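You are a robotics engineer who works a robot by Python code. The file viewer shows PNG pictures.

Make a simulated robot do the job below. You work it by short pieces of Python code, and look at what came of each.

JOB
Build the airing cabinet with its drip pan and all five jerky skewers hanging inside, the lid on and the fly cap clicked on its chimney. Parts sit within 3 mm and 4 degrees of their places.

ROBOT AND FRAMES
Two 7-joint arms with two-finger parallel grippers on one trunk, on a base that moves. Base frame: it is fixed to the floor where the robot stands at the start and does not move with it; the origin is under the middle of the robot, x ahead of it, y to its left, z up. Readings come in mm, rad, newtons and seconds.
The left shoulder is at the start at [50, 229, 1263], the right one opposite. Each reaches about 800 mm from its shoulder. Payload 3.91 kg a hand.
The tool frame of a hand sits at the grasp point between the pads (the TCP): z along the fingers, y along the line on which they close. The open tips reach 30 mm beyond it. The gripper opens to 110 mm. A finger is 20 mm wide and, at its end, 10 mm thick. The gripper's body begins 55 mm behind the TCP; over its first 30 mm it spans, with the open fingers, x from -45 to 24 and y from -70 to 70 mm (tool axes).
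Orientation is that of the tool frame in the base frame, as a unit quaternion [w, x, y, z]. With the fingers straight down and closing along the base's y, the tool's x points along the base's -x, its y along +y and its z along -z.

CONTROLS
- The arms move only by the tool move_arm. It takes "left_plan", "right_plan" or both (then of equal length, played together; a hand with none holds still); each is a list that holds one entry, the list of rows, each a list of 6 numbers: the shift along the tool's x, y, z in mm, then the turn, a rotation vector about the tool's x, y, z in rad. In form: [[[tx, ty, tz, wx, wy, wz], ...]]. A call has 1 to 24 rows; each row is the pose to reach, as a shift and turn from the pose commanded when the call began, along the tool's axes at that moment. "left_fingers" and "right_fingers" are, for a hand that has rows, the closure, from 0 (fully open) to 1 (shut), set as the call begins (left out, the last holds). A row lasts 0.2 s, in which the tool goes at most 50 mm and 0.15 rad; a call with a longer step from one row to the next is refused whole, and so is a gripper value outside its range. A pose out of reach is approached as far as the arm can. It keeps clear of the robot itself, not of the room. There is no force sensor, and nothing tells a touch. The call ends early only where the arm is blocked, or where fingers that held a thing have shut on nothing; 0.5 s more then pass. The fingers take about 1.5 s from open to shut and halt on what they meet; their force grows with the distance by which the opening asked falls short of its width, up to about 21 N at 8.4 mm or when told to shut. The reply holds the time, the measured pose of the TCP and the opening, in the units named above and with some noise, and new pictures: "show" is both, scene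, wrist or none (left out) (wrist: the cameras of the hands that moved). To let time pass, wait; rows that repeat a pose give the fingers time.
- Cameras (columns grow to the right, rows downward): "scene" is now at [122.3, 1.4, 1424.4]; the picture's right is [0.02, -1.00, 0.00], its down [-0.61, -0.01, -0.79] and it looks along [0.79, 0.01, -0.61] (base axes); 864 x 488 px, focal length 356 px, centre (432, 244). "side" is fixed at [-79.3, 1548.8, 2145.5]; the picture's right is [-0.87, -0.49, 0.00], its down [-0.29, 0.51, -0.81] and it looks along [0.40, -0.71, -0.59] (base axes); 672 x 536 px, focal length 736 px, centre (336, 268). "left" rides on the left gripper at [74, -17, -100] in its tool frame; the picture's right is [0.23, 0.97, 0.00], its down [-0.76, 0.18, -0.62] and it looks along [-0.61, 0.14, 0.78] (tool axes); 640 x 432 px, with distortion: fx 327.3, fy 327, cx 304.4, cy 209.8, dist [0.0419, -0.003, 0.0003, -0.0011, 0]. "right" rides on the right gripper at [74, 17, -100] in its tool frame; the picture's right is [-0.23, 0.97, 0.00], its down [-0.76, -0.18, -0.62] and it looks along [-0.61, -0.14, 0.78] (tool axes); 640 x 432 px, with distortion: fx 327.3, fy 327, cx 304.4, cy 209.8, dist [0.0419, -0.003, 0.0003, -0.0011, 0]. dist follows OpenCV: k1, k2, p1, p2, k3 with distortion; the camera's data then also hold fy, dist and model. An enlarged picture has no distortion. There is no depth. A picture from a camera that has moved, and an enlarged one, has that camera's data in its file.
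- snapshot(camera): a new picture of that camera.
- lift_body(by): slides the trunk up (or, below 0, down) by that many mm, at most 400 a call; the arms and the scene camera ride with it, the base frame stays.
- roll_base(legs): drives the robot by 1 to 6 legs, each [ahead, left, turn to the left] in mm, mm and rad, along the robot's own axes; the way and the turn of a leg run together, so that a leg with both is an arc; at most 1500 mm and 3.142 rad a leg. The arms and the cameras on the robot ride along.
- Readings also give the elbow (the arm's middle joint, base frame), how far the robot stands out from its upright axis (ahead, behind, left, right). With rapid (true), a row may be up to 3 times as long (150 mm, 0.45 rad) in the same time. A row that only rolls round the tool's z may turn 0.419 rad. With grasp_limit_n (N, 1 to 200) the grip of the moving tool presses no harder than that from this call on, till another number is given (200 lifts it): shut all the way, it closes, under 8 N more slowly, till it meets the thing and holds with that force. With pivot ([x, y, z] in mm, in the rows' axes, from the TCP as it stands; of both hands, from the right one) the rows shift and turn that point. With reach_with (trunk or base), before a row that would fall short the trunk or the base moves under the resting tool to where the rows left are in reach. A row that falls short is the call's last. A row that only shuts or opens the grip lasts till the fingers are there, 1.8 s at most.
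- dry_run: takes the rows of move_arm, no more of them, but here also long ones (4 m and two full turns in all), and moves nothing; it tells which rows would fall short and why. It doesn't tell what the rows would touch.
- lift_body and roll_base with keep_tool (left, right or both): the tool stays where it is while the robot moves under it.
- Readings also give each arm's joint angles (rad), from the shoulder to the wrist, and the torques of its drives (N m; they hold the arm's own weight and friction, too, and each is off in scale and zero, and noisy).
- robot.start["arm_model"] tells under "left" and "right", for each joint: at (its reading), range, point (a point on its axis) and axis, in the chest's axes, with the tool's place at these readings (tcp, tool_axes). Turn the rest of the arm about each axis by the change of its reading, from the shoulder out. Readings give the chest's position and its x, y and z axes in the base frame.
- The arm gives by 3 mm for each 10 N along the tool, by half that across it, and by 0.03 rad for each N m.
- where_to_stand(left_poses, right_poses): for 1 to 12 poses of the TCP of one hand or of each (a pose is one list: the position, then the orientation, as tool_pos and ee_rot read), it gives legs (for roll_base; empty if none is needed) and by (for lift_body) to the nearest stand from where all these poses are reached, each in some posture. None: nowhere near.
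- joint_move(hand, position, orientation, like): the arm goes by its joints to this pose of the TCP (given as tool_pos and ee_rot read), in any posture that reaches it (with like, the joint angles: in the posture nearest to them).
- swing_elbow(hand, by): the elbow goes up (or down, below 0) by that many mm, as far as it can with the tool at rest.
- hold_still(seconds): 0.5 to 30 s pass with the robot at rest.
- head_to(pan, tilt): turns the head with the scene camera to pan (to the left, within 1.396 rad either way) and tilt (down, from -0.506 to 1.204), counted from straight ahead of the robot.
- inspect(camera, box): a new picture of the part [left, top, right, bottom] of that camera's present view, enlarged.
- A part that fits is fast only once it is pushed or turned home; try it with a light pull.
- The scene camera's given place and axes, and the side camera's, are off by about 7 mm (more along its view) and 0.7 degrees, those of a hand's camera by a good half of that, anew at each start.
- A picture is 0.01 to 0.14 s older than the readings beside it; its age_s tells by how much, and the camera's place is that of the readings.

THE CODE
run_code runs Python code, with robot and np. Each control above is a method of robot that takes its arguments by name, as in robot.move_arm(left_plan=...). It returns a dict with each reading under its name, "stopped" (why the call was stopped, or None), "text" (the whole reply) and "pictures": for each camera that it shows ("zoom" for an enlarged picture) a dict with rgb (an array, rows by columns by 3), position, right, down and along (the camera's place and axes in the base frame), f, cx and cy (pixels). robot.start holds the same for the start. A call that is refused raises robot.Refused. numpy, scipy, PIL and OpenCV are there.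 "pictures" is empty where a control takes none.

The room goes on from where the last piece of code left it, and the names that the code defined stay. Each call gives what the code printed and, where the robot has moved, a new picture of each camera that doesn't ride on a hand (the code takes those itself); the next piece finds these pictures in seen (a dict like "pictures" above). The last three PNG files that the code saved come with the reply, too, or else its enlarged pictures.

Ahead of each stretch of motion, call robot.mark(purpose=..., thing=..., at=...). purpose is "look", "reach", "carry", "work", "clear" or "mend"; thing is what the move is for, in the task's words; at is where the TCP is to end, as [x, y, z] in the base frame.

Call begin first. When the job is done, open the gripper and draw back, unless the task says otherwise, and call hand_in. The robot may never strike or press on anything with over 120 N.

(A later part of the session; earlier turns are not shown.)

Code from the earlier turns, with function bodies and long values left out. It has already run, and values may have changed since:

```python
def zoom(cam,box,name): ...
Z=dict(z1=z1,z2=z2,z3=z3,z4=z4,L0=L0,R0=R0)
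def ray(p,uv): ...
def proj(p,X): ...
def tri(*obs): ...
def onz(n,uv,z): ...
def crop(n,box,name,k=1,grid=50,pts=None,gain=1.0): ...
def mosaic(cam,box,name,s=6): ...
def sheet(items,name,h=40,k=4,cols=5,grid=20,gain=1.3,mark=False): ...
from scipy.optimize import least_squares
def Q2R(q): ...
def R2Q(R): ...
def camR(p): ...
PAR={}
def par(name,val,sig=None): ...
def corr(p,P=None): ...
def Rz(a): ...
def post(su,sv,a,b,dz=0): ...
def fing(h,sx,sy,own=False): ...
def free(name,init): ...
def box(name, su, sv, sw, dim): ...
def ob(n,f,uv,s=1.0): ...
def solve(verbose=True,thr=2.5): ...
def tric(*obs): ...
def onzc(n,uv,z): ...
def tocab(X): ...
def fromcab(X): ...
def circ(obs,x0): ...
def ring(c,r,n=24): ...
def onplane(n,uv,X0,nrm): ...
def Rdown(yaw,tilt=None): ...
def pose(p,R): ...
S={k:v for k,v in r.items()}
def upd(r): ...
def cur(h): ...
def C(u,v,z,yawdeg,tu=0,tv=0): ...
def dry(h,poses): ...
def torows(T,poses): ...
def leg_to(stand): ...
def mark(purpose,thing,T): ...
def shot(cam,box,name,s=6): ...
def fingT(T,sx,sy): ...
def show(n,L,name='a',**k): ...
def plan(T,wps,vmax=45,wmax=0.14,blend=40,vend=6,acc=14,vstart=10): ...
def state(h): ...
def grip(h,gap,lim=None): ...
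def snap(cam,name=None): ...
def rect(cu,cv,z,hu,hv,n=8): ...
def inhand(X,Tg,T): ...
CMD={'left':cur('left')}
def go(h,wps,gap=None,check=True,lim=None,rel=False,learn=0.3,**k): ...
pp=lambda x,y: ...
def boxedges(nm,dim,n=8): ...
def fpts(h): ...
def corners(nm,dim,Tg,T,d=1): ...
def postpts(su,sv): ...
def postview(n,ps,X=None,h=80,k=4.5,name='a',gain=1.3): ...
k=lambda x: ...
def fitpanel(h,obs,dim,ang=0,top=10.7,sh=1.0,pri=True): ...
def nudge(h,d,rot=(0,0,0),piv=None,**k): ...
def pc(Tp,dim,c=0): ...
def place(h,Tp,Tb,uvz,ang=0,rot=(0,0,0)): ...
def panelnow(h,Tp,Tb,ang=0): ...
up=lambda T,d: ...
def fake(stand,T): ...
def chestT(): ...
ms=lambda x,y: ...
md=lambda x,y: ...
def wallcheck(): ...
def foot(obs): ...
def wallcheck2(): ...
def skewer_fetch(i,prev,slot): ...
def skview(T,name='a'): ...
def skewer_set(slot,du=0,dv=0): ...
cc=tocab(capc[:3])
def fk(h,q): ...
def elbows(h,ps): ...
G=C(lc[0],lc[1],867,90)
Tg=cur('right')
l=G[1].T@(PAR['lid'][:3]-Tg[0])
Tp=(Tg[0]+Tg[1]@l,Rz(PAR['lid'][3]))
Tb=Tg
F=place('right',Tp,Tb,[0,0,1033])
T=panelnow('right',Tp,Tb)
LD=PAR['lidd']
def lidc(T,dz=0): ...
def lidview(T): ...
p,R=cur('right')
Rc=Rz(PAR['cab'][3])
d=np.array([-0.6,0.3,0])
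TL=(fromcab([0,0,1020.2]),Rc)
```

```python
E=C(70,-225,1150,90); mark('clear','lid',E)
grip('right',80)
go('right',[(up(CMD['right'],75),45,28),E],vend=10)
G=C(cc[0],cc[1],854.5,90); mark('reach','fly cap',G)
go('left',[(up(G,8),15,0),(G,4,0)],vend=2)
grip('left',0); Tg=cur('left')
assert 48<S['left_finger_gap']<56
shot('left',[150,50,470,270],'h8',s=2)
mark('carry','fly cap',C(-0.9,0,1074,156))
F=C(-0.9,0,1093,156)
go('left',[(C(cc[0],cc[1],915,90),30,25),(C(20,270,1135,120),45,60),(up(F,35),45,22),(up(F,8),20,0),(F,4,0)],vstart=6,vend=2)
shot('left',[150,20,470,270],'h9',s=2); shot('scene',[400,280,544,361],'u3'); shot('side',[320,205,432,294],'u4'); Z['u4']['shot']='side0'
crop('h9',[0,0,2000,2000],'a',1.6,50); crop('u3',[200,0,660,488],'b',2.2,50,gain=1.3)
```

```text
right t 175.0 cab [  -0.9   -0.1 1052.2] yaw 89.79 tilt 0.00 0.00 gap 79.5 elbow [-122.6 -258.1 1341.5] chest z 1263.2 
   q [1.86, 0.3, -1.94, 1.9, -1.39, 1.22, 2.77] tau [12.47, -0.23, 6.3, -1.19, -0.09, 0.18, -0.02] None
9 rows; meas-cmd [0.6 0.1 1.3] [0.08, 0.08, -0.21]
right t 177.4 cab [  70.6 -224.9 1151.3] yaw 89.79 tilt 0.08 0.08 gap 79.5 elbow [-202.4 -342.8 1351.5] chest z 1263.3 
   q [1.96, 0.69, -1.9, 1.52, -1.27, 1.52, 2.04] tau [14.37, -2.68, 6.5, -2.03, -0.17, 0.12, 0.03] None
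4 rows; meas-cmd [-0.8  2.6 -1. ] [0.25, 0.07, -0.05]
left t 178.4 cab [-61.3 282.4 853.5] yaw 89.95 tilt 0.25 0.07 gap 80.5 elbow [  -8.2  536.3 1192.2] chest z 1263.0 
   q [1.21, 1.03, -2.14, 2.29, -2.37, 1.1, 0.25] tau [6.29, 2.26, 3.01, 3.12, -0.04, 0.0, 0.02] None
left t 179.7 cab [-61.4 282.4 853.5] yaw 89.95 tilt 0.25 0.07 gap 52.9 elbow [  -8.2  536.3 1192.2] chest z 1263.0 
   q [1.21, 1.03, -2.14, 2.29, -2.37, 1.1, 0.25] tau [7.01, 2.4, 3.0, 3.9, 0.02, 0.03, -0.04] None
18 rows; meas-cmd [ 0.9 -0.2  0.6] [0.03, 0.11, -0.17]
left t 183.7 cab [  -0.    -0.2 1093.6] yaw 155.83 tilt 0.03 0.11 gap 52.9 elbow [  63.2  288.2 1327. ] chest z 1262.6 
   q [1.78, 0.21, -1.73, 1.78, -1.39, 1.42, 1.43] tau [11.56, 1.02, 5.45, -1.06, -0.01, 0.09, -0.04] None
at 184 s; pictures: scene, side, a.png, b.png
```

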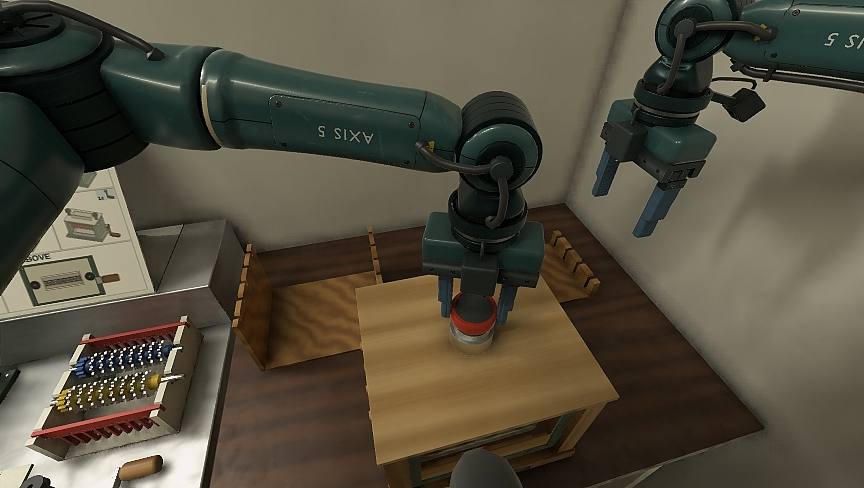

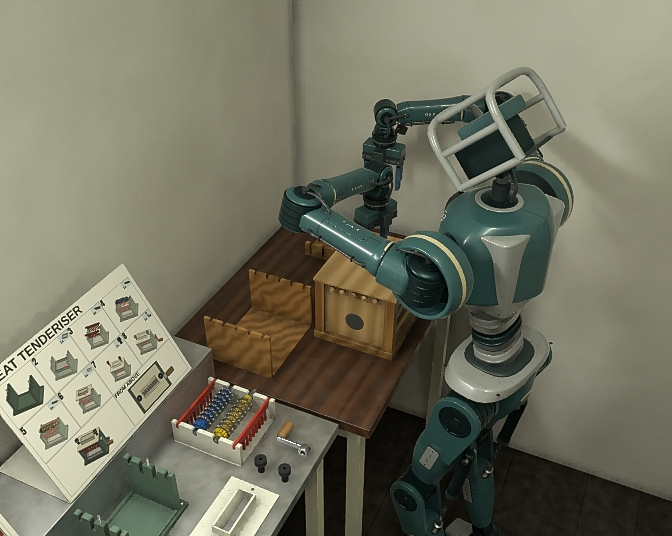

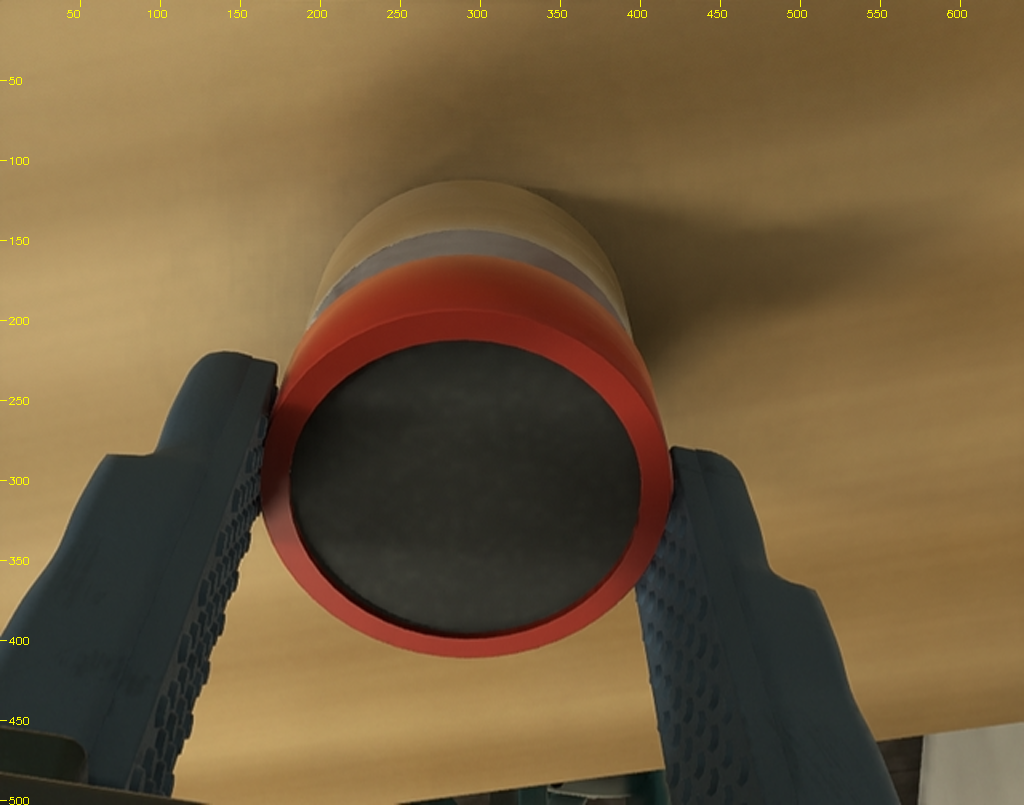

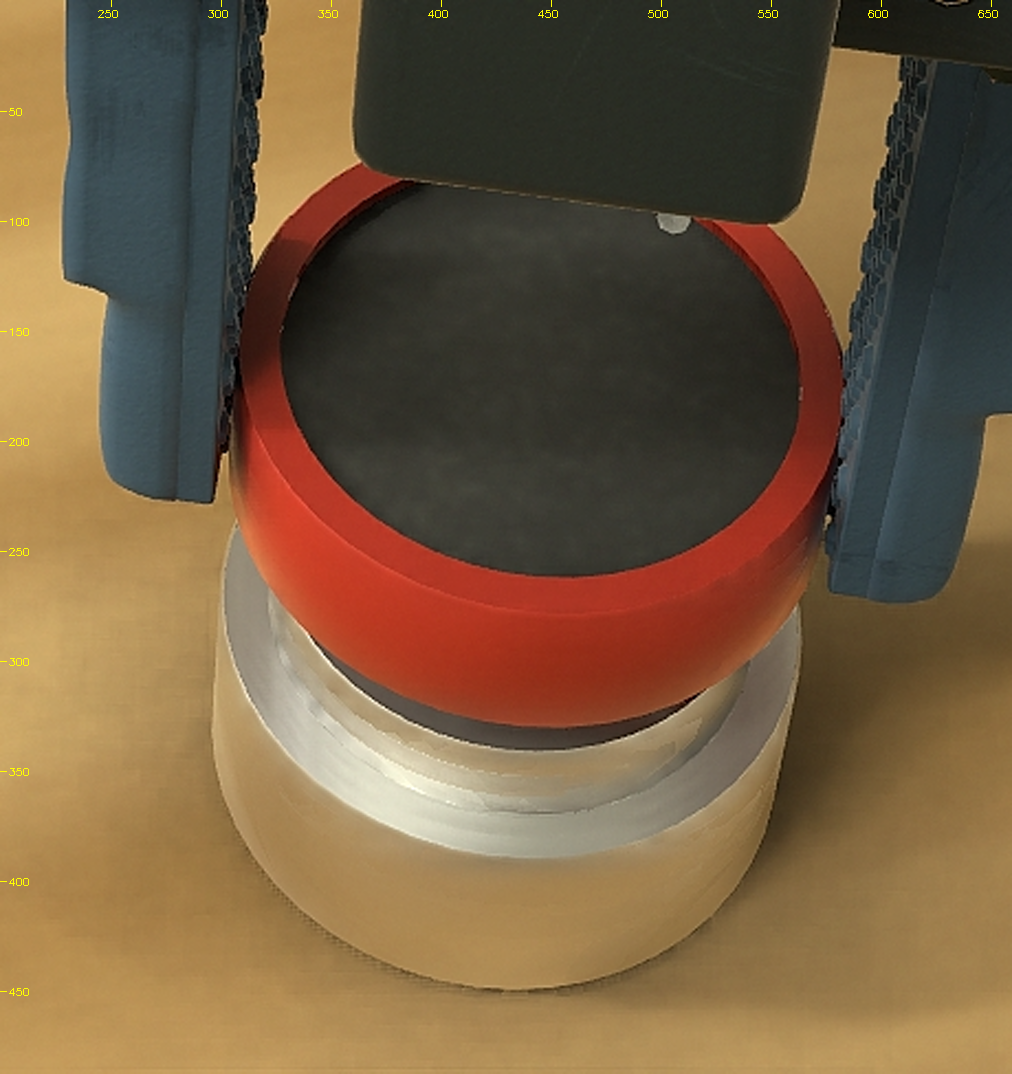

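```python
U=lambda l,t,r,b:tuple(None if v is None else v/2.2+o for v,o in zip((l,t,r,b),(200,0,200,0))); Hh=lambda *a:tuple(None if v is None else v/1.6 for v in a)
def ringfit(u,h,z):
    x,r=circ([('u3',U(*u)),('h9',Hh(*h))],list(fromcab([0,0,z]))+[27]); print(tocab(x[:3]).round(2).tolist(),round(x[3],2),r); return tocab(x[:3])
ct=ringfit((240,None,843,613),(260,309,673,658),1077)
sh=ringfit((223,None,801,858),(None,229,None,None),1041)
cb=ringfit((230,None,822,727),(None,255,None,None),1061)
ba=ringfit((213,None,772,991),(None,180,None,None),1020)
```

```text
[1.18, -0.59, 1077.0] 26.55 [-0.5 -0.2 -0.   0.6 -0.1  0.1  0.3]
[-1.25, 0.29, 1043.53] 26.71 [-0.  0. -0.  0.]
[1.1, -0.53, 1060.39] 26.75 [-0.  0.  0. -0.]
[-1.24, 0.49, 1021.2] 26.73 [ 0. -0.  0.  0.]
at 184 s; pictures: none, as the robot has not moved
```

```python
nudge('left',[-1.9,0.7,-6],vend=1.2,vstart=1.5,acc=0.4)
def capview():
    shot('left',[150,20,470,270],'h9',s=2); shot('scene',[400,280,544,361],'u3')
    crop('h9',[0,0,2000,2000],'a',1.6,50); crop('u3',[200,0,660,488],'b',2.2,50,gain=1.3)
capview()
```

```text
4 rows; meas-cmd [ 1.6  2.7 -0.1] [0.13, 0.05, -0.12]
left t 184.7 cab [  -0.9    3.3 1087.1] yaw 155.83 tilt 0.14 0.08 gap 52.9 elbow [  62.8  293.2 1324. ] chest z 1262.6 
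   q [1.78, 0.21, -1.74, 1.79, -1.4, 1.41, 1.44] tau [11.79, 1.79, 5.48, -1.39, -0.02, 0.04, -0.03] None
at 185 s; pictures: scene, side, a.png, b.png
```

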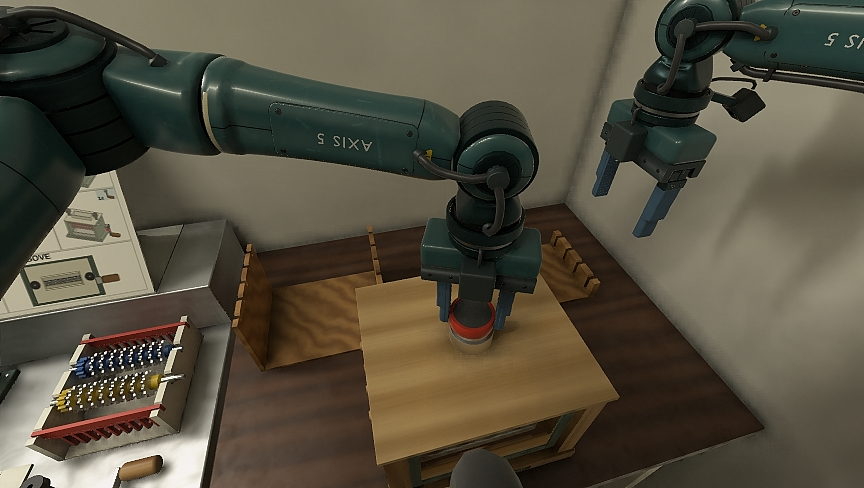

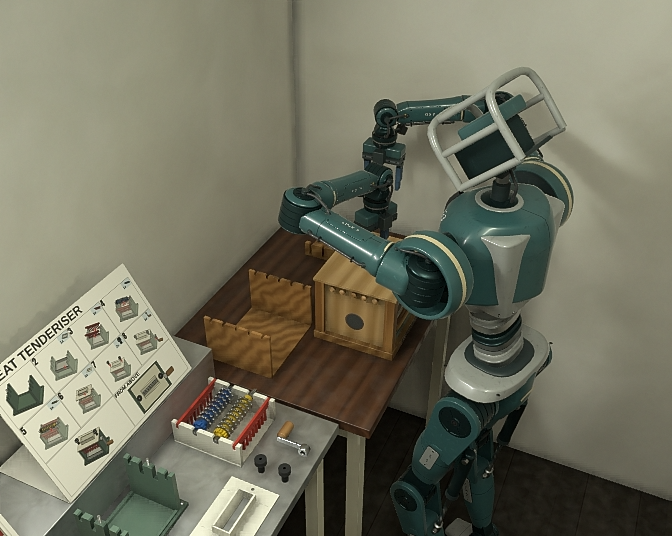

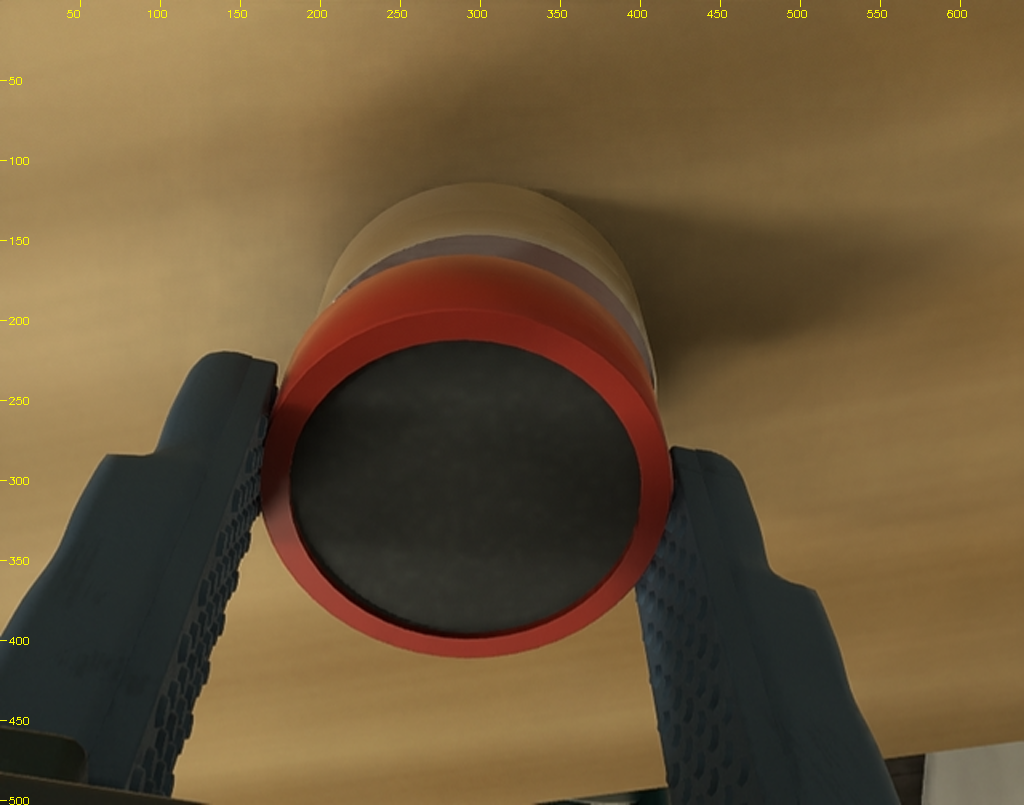

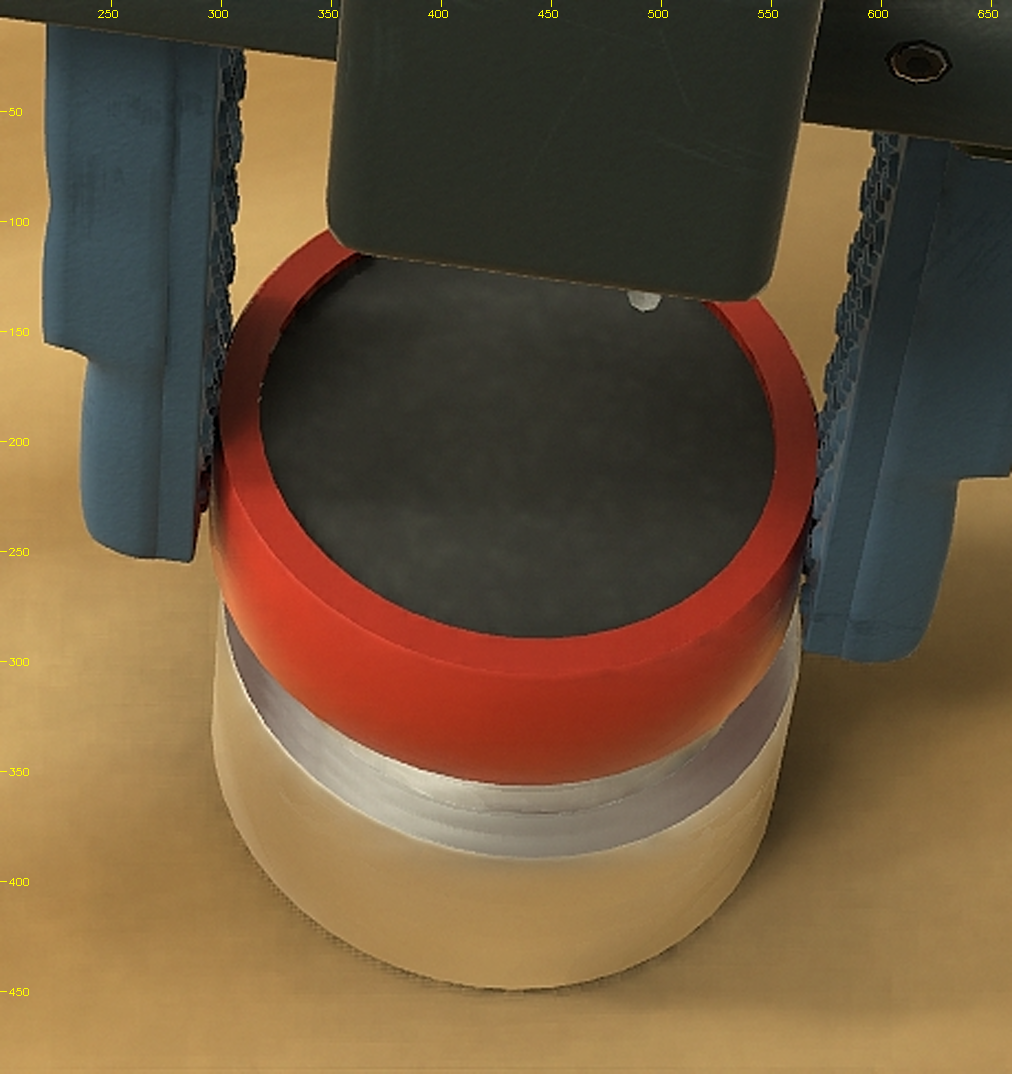

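```python
ct=ringfit((220,None,818,674),(260,309,673,658),1071)
sh=ringfit((223,None,801,858),(None,234,None,None),1041)
cb=ringfit((210,None,None,786),(None,255,None,None),1055) if False else None
print(ct-sh)
```

```text
[-1.01, 1.63, 1071.54] 26.29 [ 1.3 -0.1  0.2 -0.7 -0.5 -0.5  0.5]
[-2.32, 0.78, 1045.21] 26.59 [-0.  0. -0.  0.]
[ 1.3  0.8 26.3]
at 185 s; pictures: none, as the robot has not moved
```

```python
def ringz(n,bb,z,r=26.7):
    th=np.linspace(0,2*np.pi,720)
    def res(x):
        u=proj(corr(n),ring(fromcab([x[0],x[1],z]),r,360)); m=[u[:,0].min(),u[:,1].min(),u[:,0].max(),u[:,1].max()]
        return [a-b for a,b in zip(m,bb) if b is not None]
    s=least_squares(res,[0,0]); return s.x
def arcz(n,pts,z,r=26.7):
    P=np.array([tocab(onzc(n,p,z))[:2] for p in pts]); s=least_squares(lambda c:np.linalg.norm(P-c,axis=1)-r,[0,0]); return s.x
a=ringz('u3',U(220,None,818,674),1070.8); b=ringz('u3',U(223,None,801,858),1043); print(a,b,a-b)
a=ringz('h9',Hh(260,309,673,658),1070.8); b=arcz('h9',np.array([(333,302),(400,252),(478,234),(560,252),(620,305),(655,385)])/1.6,1043); print(a,b,a-b)
```

```text
[-0.1  1.4] [-1.   0.1] [0.9 1.2]
[-1.7  1.7] [-3.4  0.9] [1.7 0.8]
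at 185 s; pictures: none, as the robot has not moved
```

```python
p,R=cur('left'); d=np.array([-0.9,-0.8,0])
go('left',[((p+Rc@(d+[0,0,-0.8]),R),0.7,0),((p+Rc@(d+[0,0,-4.5]),R),1.5,0)],rel=True,vstart=0.7,vend=1.2,acc=0.3,learn=0.1)
capview()
```

```text
6 rows; meas-cmd [ 0.3  1.5 -0.4] [0.12, 0.04, -0.11]
left t 186.3 cab [  -3.     1.6 1082.3] yaw 155.83 tilt 0.14 0.08 gap 52.9 elbow [  61.9  291.2 1320.7] chest z 1262.6 
   q [1.77, 0.21, -1.74, 1.8, -1.41, 1.4, 1.44] tau [11.43, 1.85, 5.36, -1.51, 0.06, 0.05, -0.06] None
at 186 s; pictures: scene, side, a.png, b.png
```

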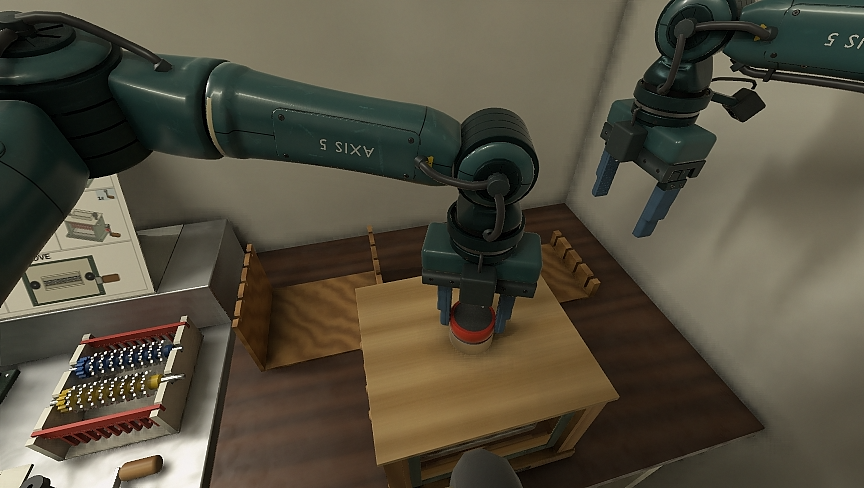

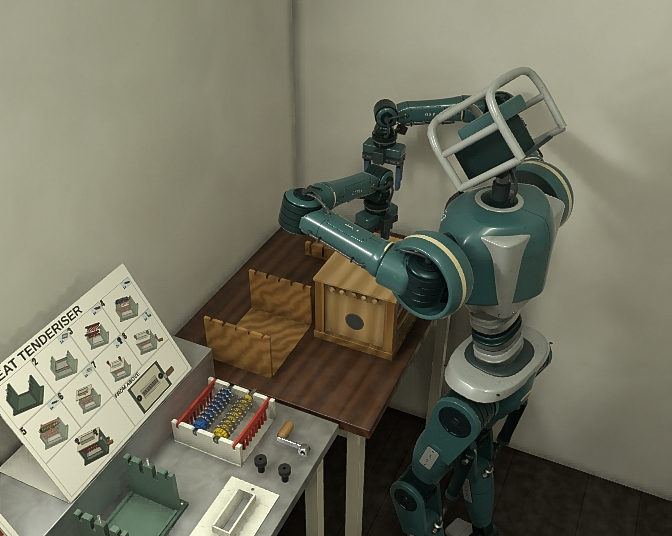

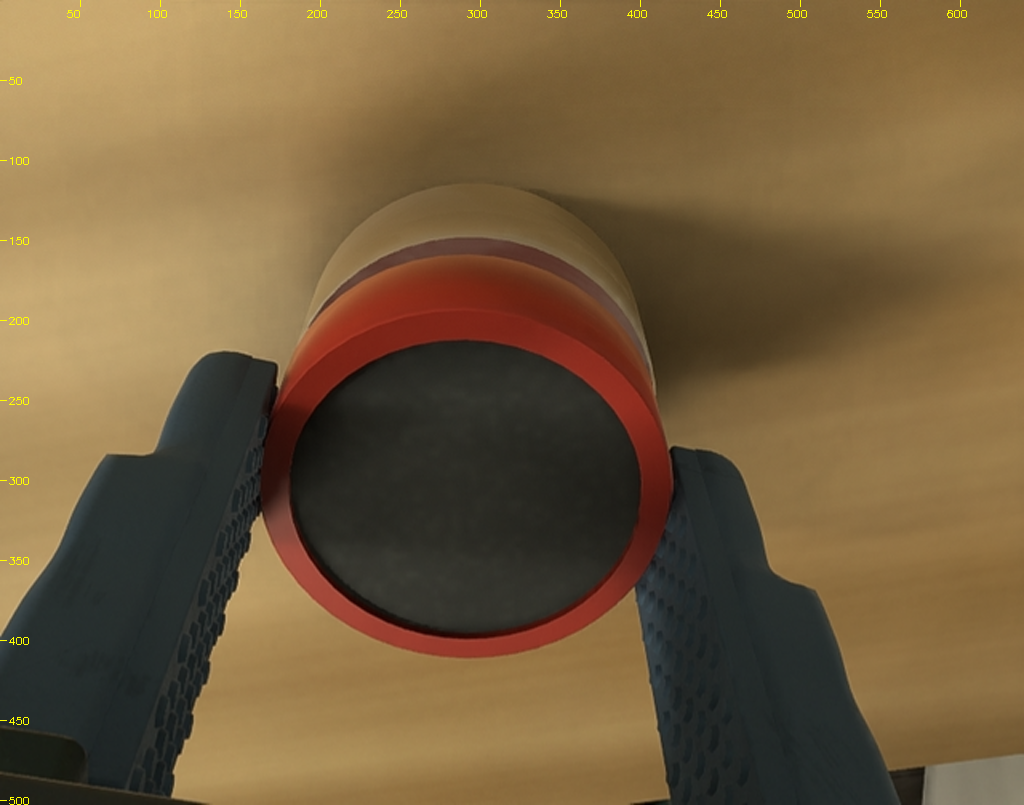

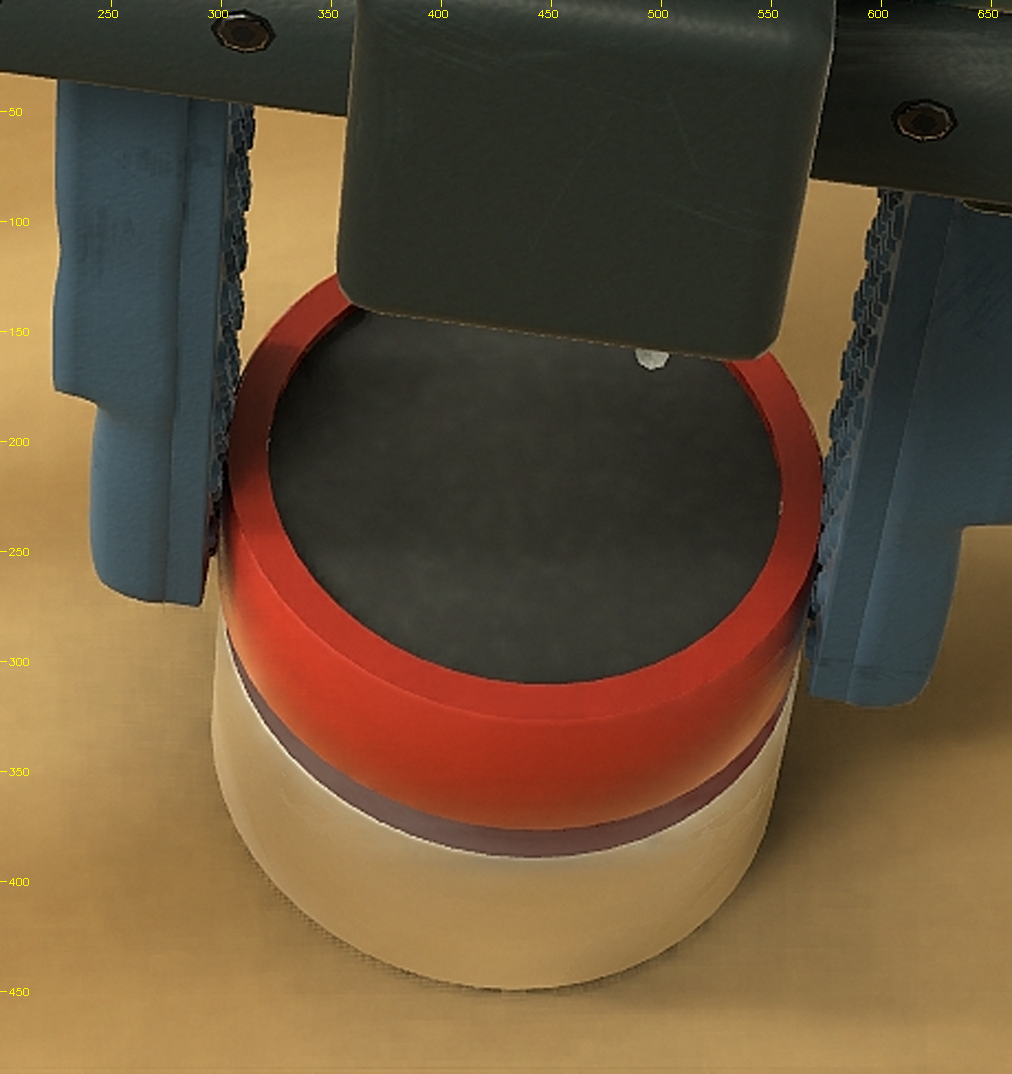

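```python
mark('work','fly cap',up(cur('left'),-6))
tau0=np.array(S['left_joint torques'])
def force(h,tau0):
    x,Rx,P,A=fk(h,S[h+'_joint angles']); J=np.cross(A,x-P)/1000
    return np.linalg.lstsq(J,tau0-np.array(S[h+'_joint torques']),rcond=None)[0]
p,R=cur('left')
go('left',[((p+[0,0,-14],R),2.5,0)],rel=True,vstart=1.5,vend=1.0,acc=0.5,learn=0)
print('force on hand',force('left',tau0)); capview()
```

```text
7 rows; meas-cmd [ 0.3  1.6 10. ] [-0.09, -0.26, 0.02]
left t 187.8 cab [  -3.     1.8 1078.6] yaw 155.94 tilt -0.06 -0.22 gap 53.2 elbow [  63.1  287.9 1314.6] chest z 1263.6 
   q [1.76, 0.21, -1.75, 1.8, -1.42, 1.39, 1.45] tau [7.07, -0.62, 1.66, -0.58, 0.2, -0.36, -0.02] None
force on hand [ 1.2  3.7 13.8]
at 188 s; pictures: scene, side, a.png, b.png
```

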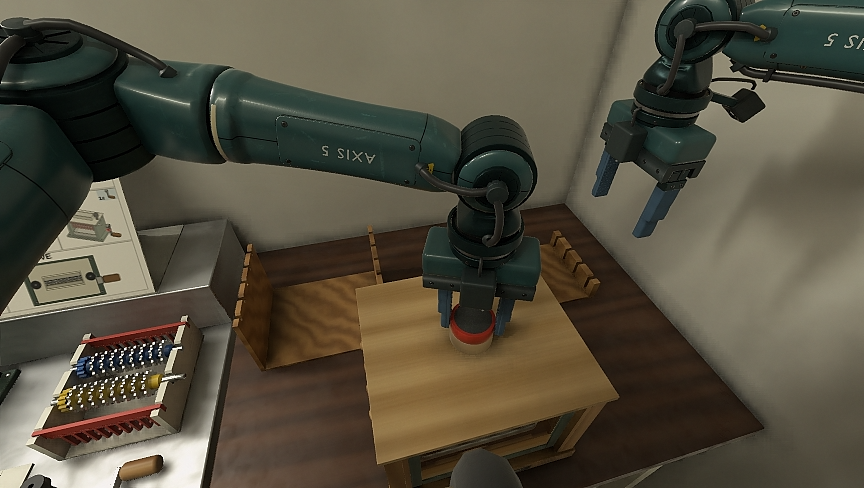

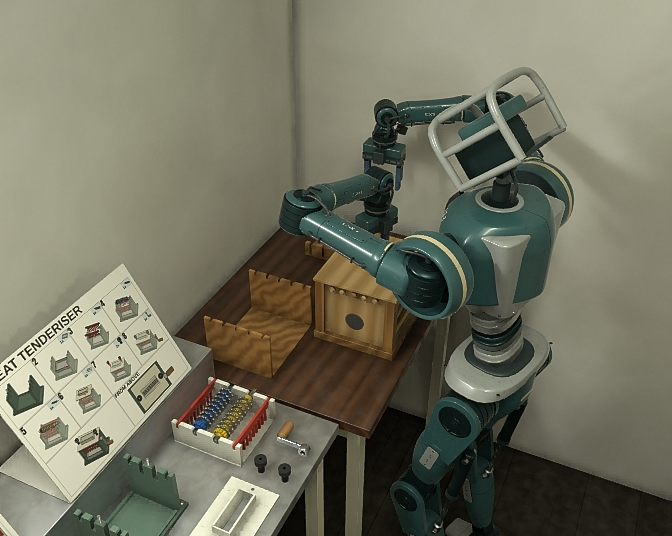

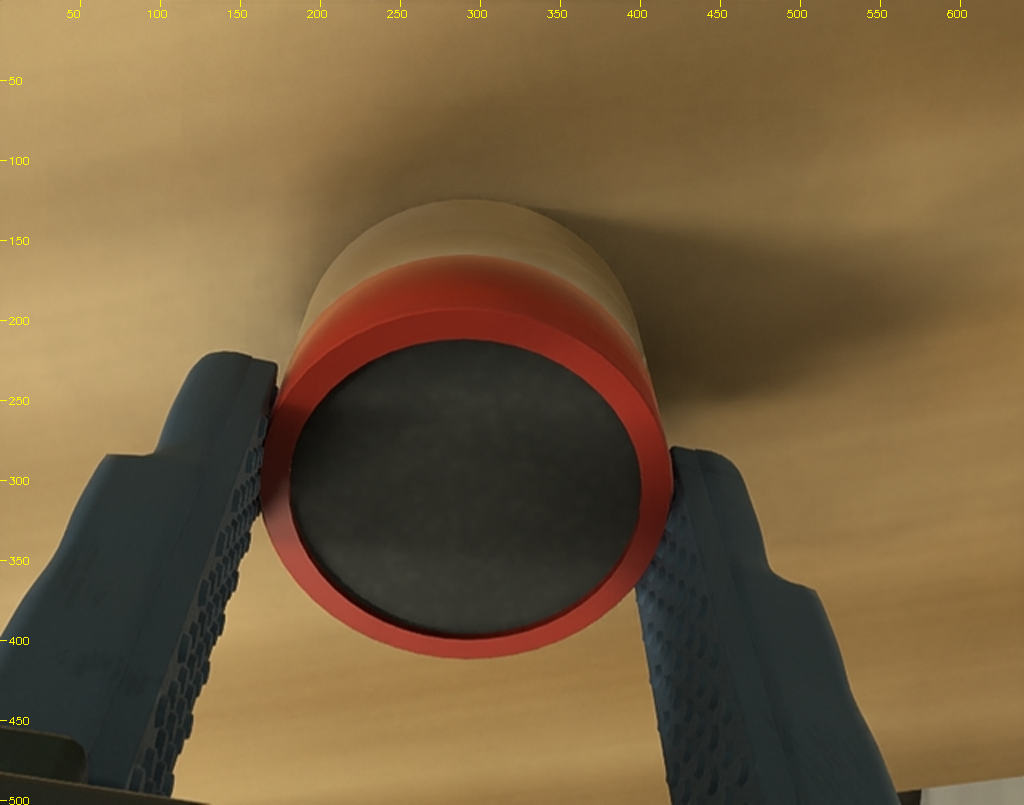

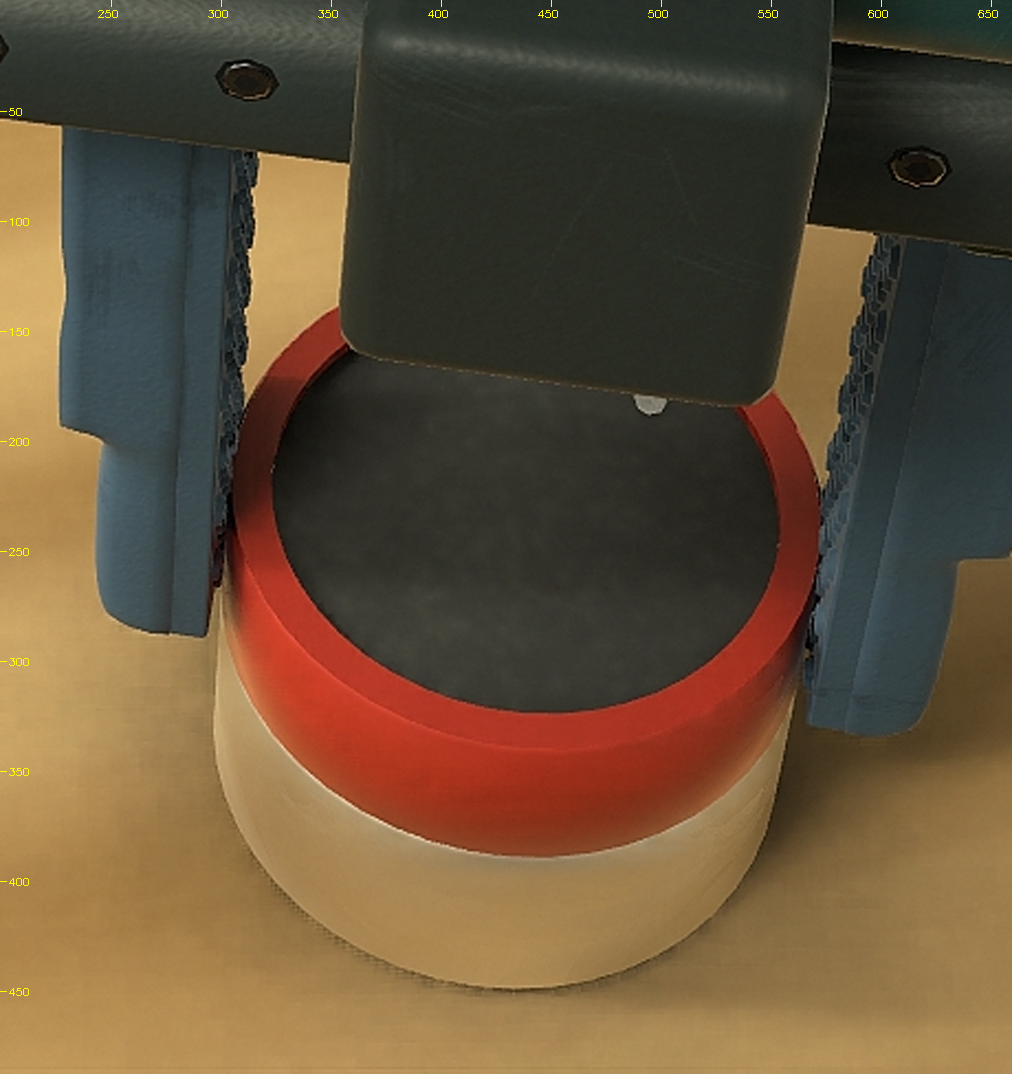

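```python
p,R=cur('left')
go('left',[((p+[0,0,13],R),3.5,0)],rel=True,vstart=2.5,vend=1.0,acc=0.6,learn=0)
print('force on hand',force('left',tau0)); capview()
import shutil; shutil.copy('b.png','c.png')
shot('scene',[345,235,640,470],'u1'); shot('side',[300,195,440,320],'u2'); Z['u2']['shot']='side0'
it=[(n,proj(corr(n),x)[0],str(i)) for n in('u1','u2') for i,x in enumerate(lidc(TL))]
sheet(it,'d',h=50,k=4,cols=4,grid=20,mark=True)
```

```text
6 rows; meas-cmd [-0.7  1.3  0.8] [0.08, -0.07, 0.02]
left t 189.3 cab [  -3.9    1.5 1082.4] yaw 155.94 tilt 0.11 -0.03 gap 52.7 elbow [  66.   288.8 1319.1] chest z 1263.2 
   q [1.77, 0.21, -1.74, 1.79, -1.41, 1.4, 1.44] tau [13.5, 1.63, 6.9, -1.39, 0.14, 0.17, -0.02] None
force on hand [ 1.1 -0.2 -6. ]
at 189 s; pictures: scene, side, b.png, c.png, d.png
```

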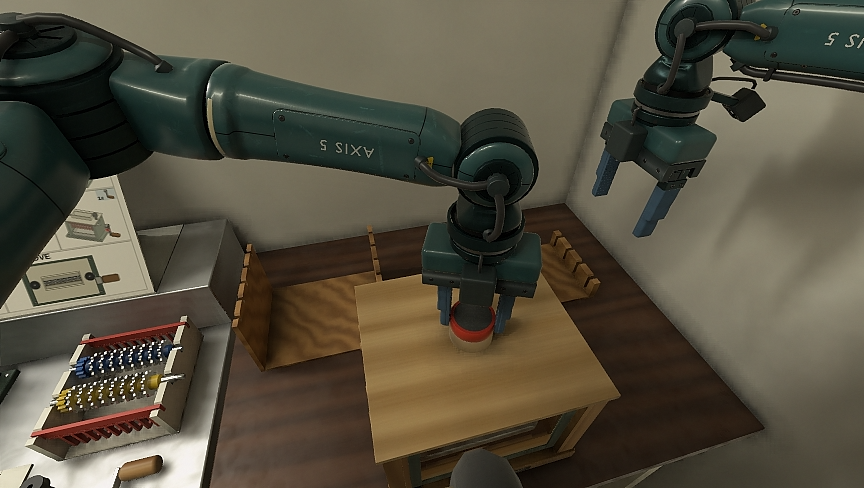

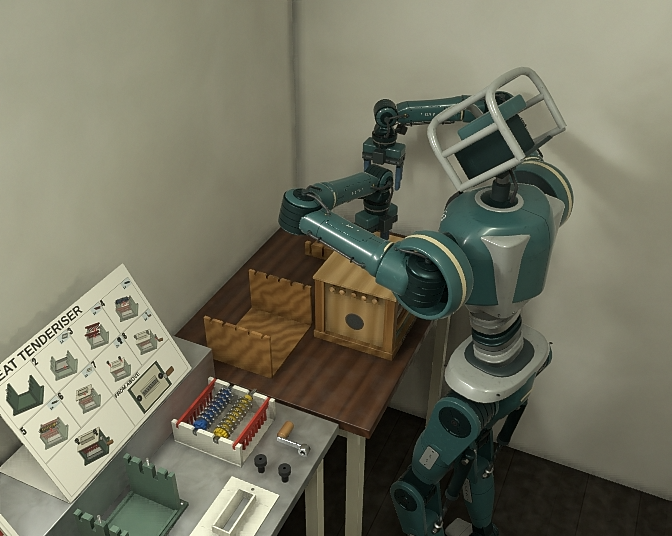

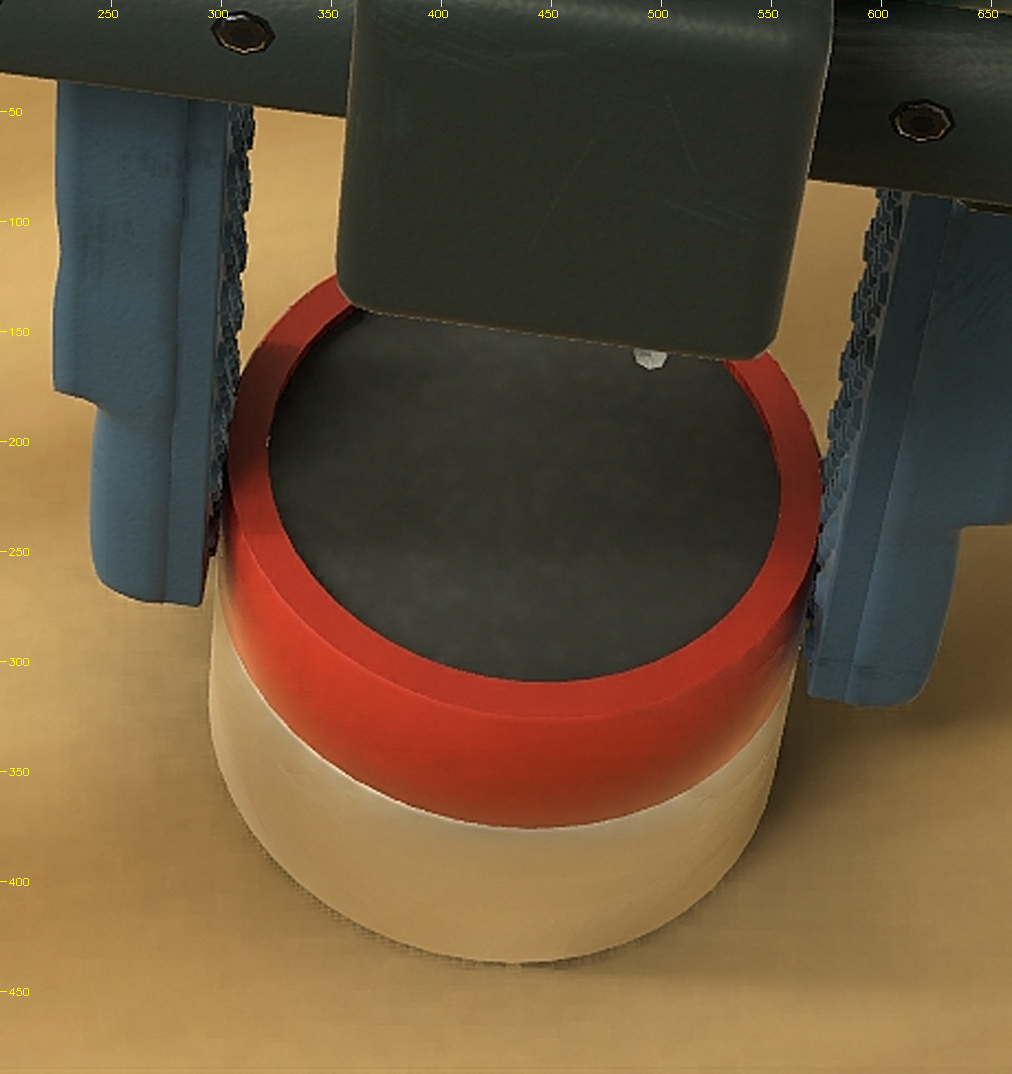

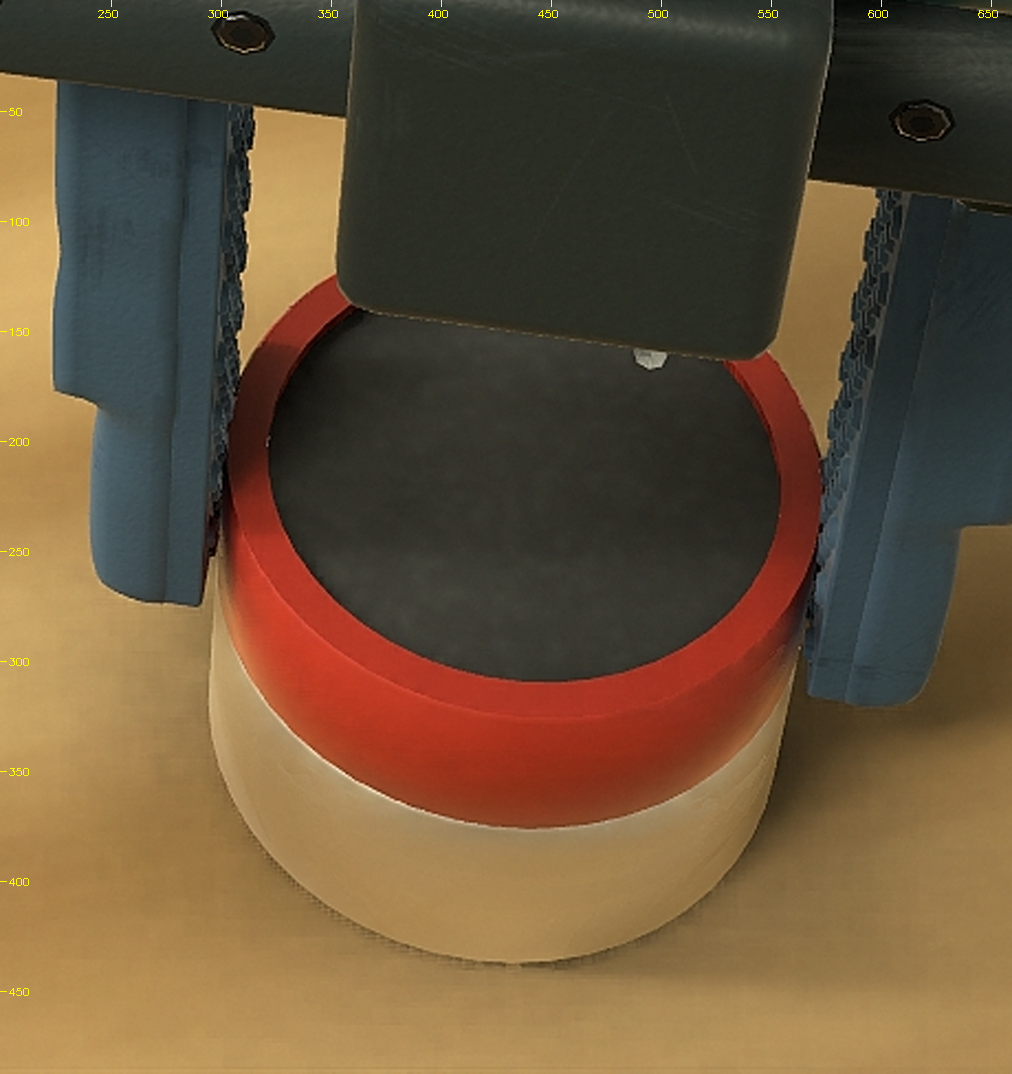

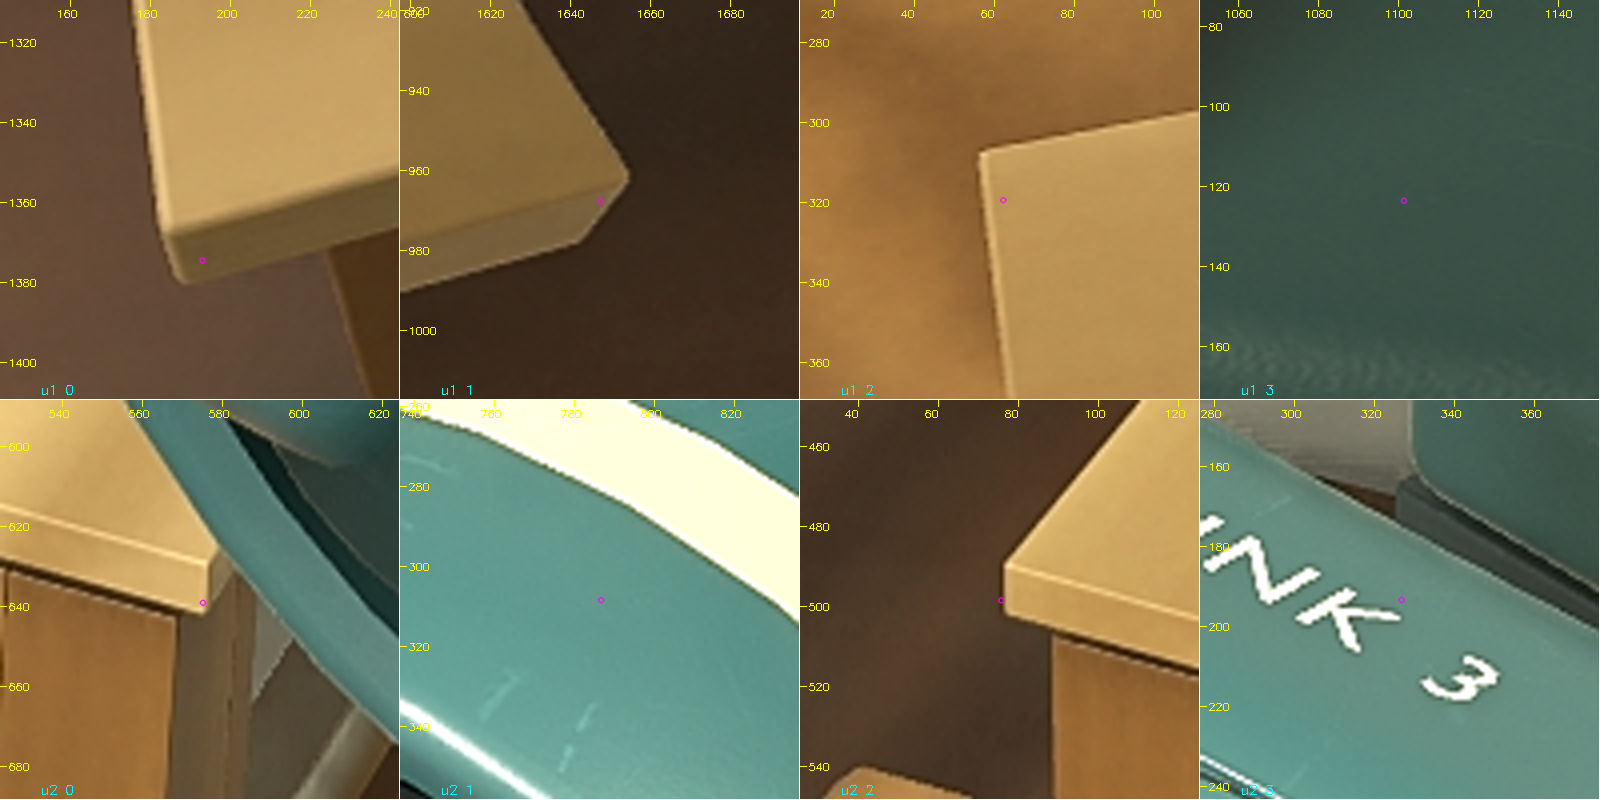

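```python
p,R=cur('left'); mark('work','fly cap',(p+[0,0,-4.5],R))
go('left',[((p+Rc@[0.4,0,-15],R),2.5,0)],rel=True,vstart=1.5,vend=1.0,acc=0.5,learn=0)
print('force on hand',force('left',tau0)); lidview(TL)
```

```text
8 rows; meas-cmd [0.9 1.1 7.7] [-0.2, -0.24, 0.13]
left t 191.2 cab [  -1.9    1.3 1074.3] yaw 156.06 tilt -0.17 -0.19 gap 53.0 elbow [  64.1  291.1 1318.6] chest z 1262.9 
   q [1.77, 0.2, -1.77, 1.79, -1.42, 1.38, 1.44] tau [7.17, -0.25, 2.33, -1.39, -0.53, -0.58, -0.08] None
force on hand [-1.6  5.3 14. ]
[('u1', array([ 196.5, 1366.6]), '0'), ('u1', array([1647.4,  962.3]), '1'), ('u1', array([ 65.1, 316.6]), '2'), ('u1', array([1102.,  122.]), '3'), ('u2', array([575.2, 639.2]), '0'), ('u2', array([786.8, 308.6]), '1'), ('u2', array([ 75.8, 498.6]), '2'), ('u2', array([326.9, 193.5]), '3')]
at 191 s; pictures: scene, side, a.png, b.png
```

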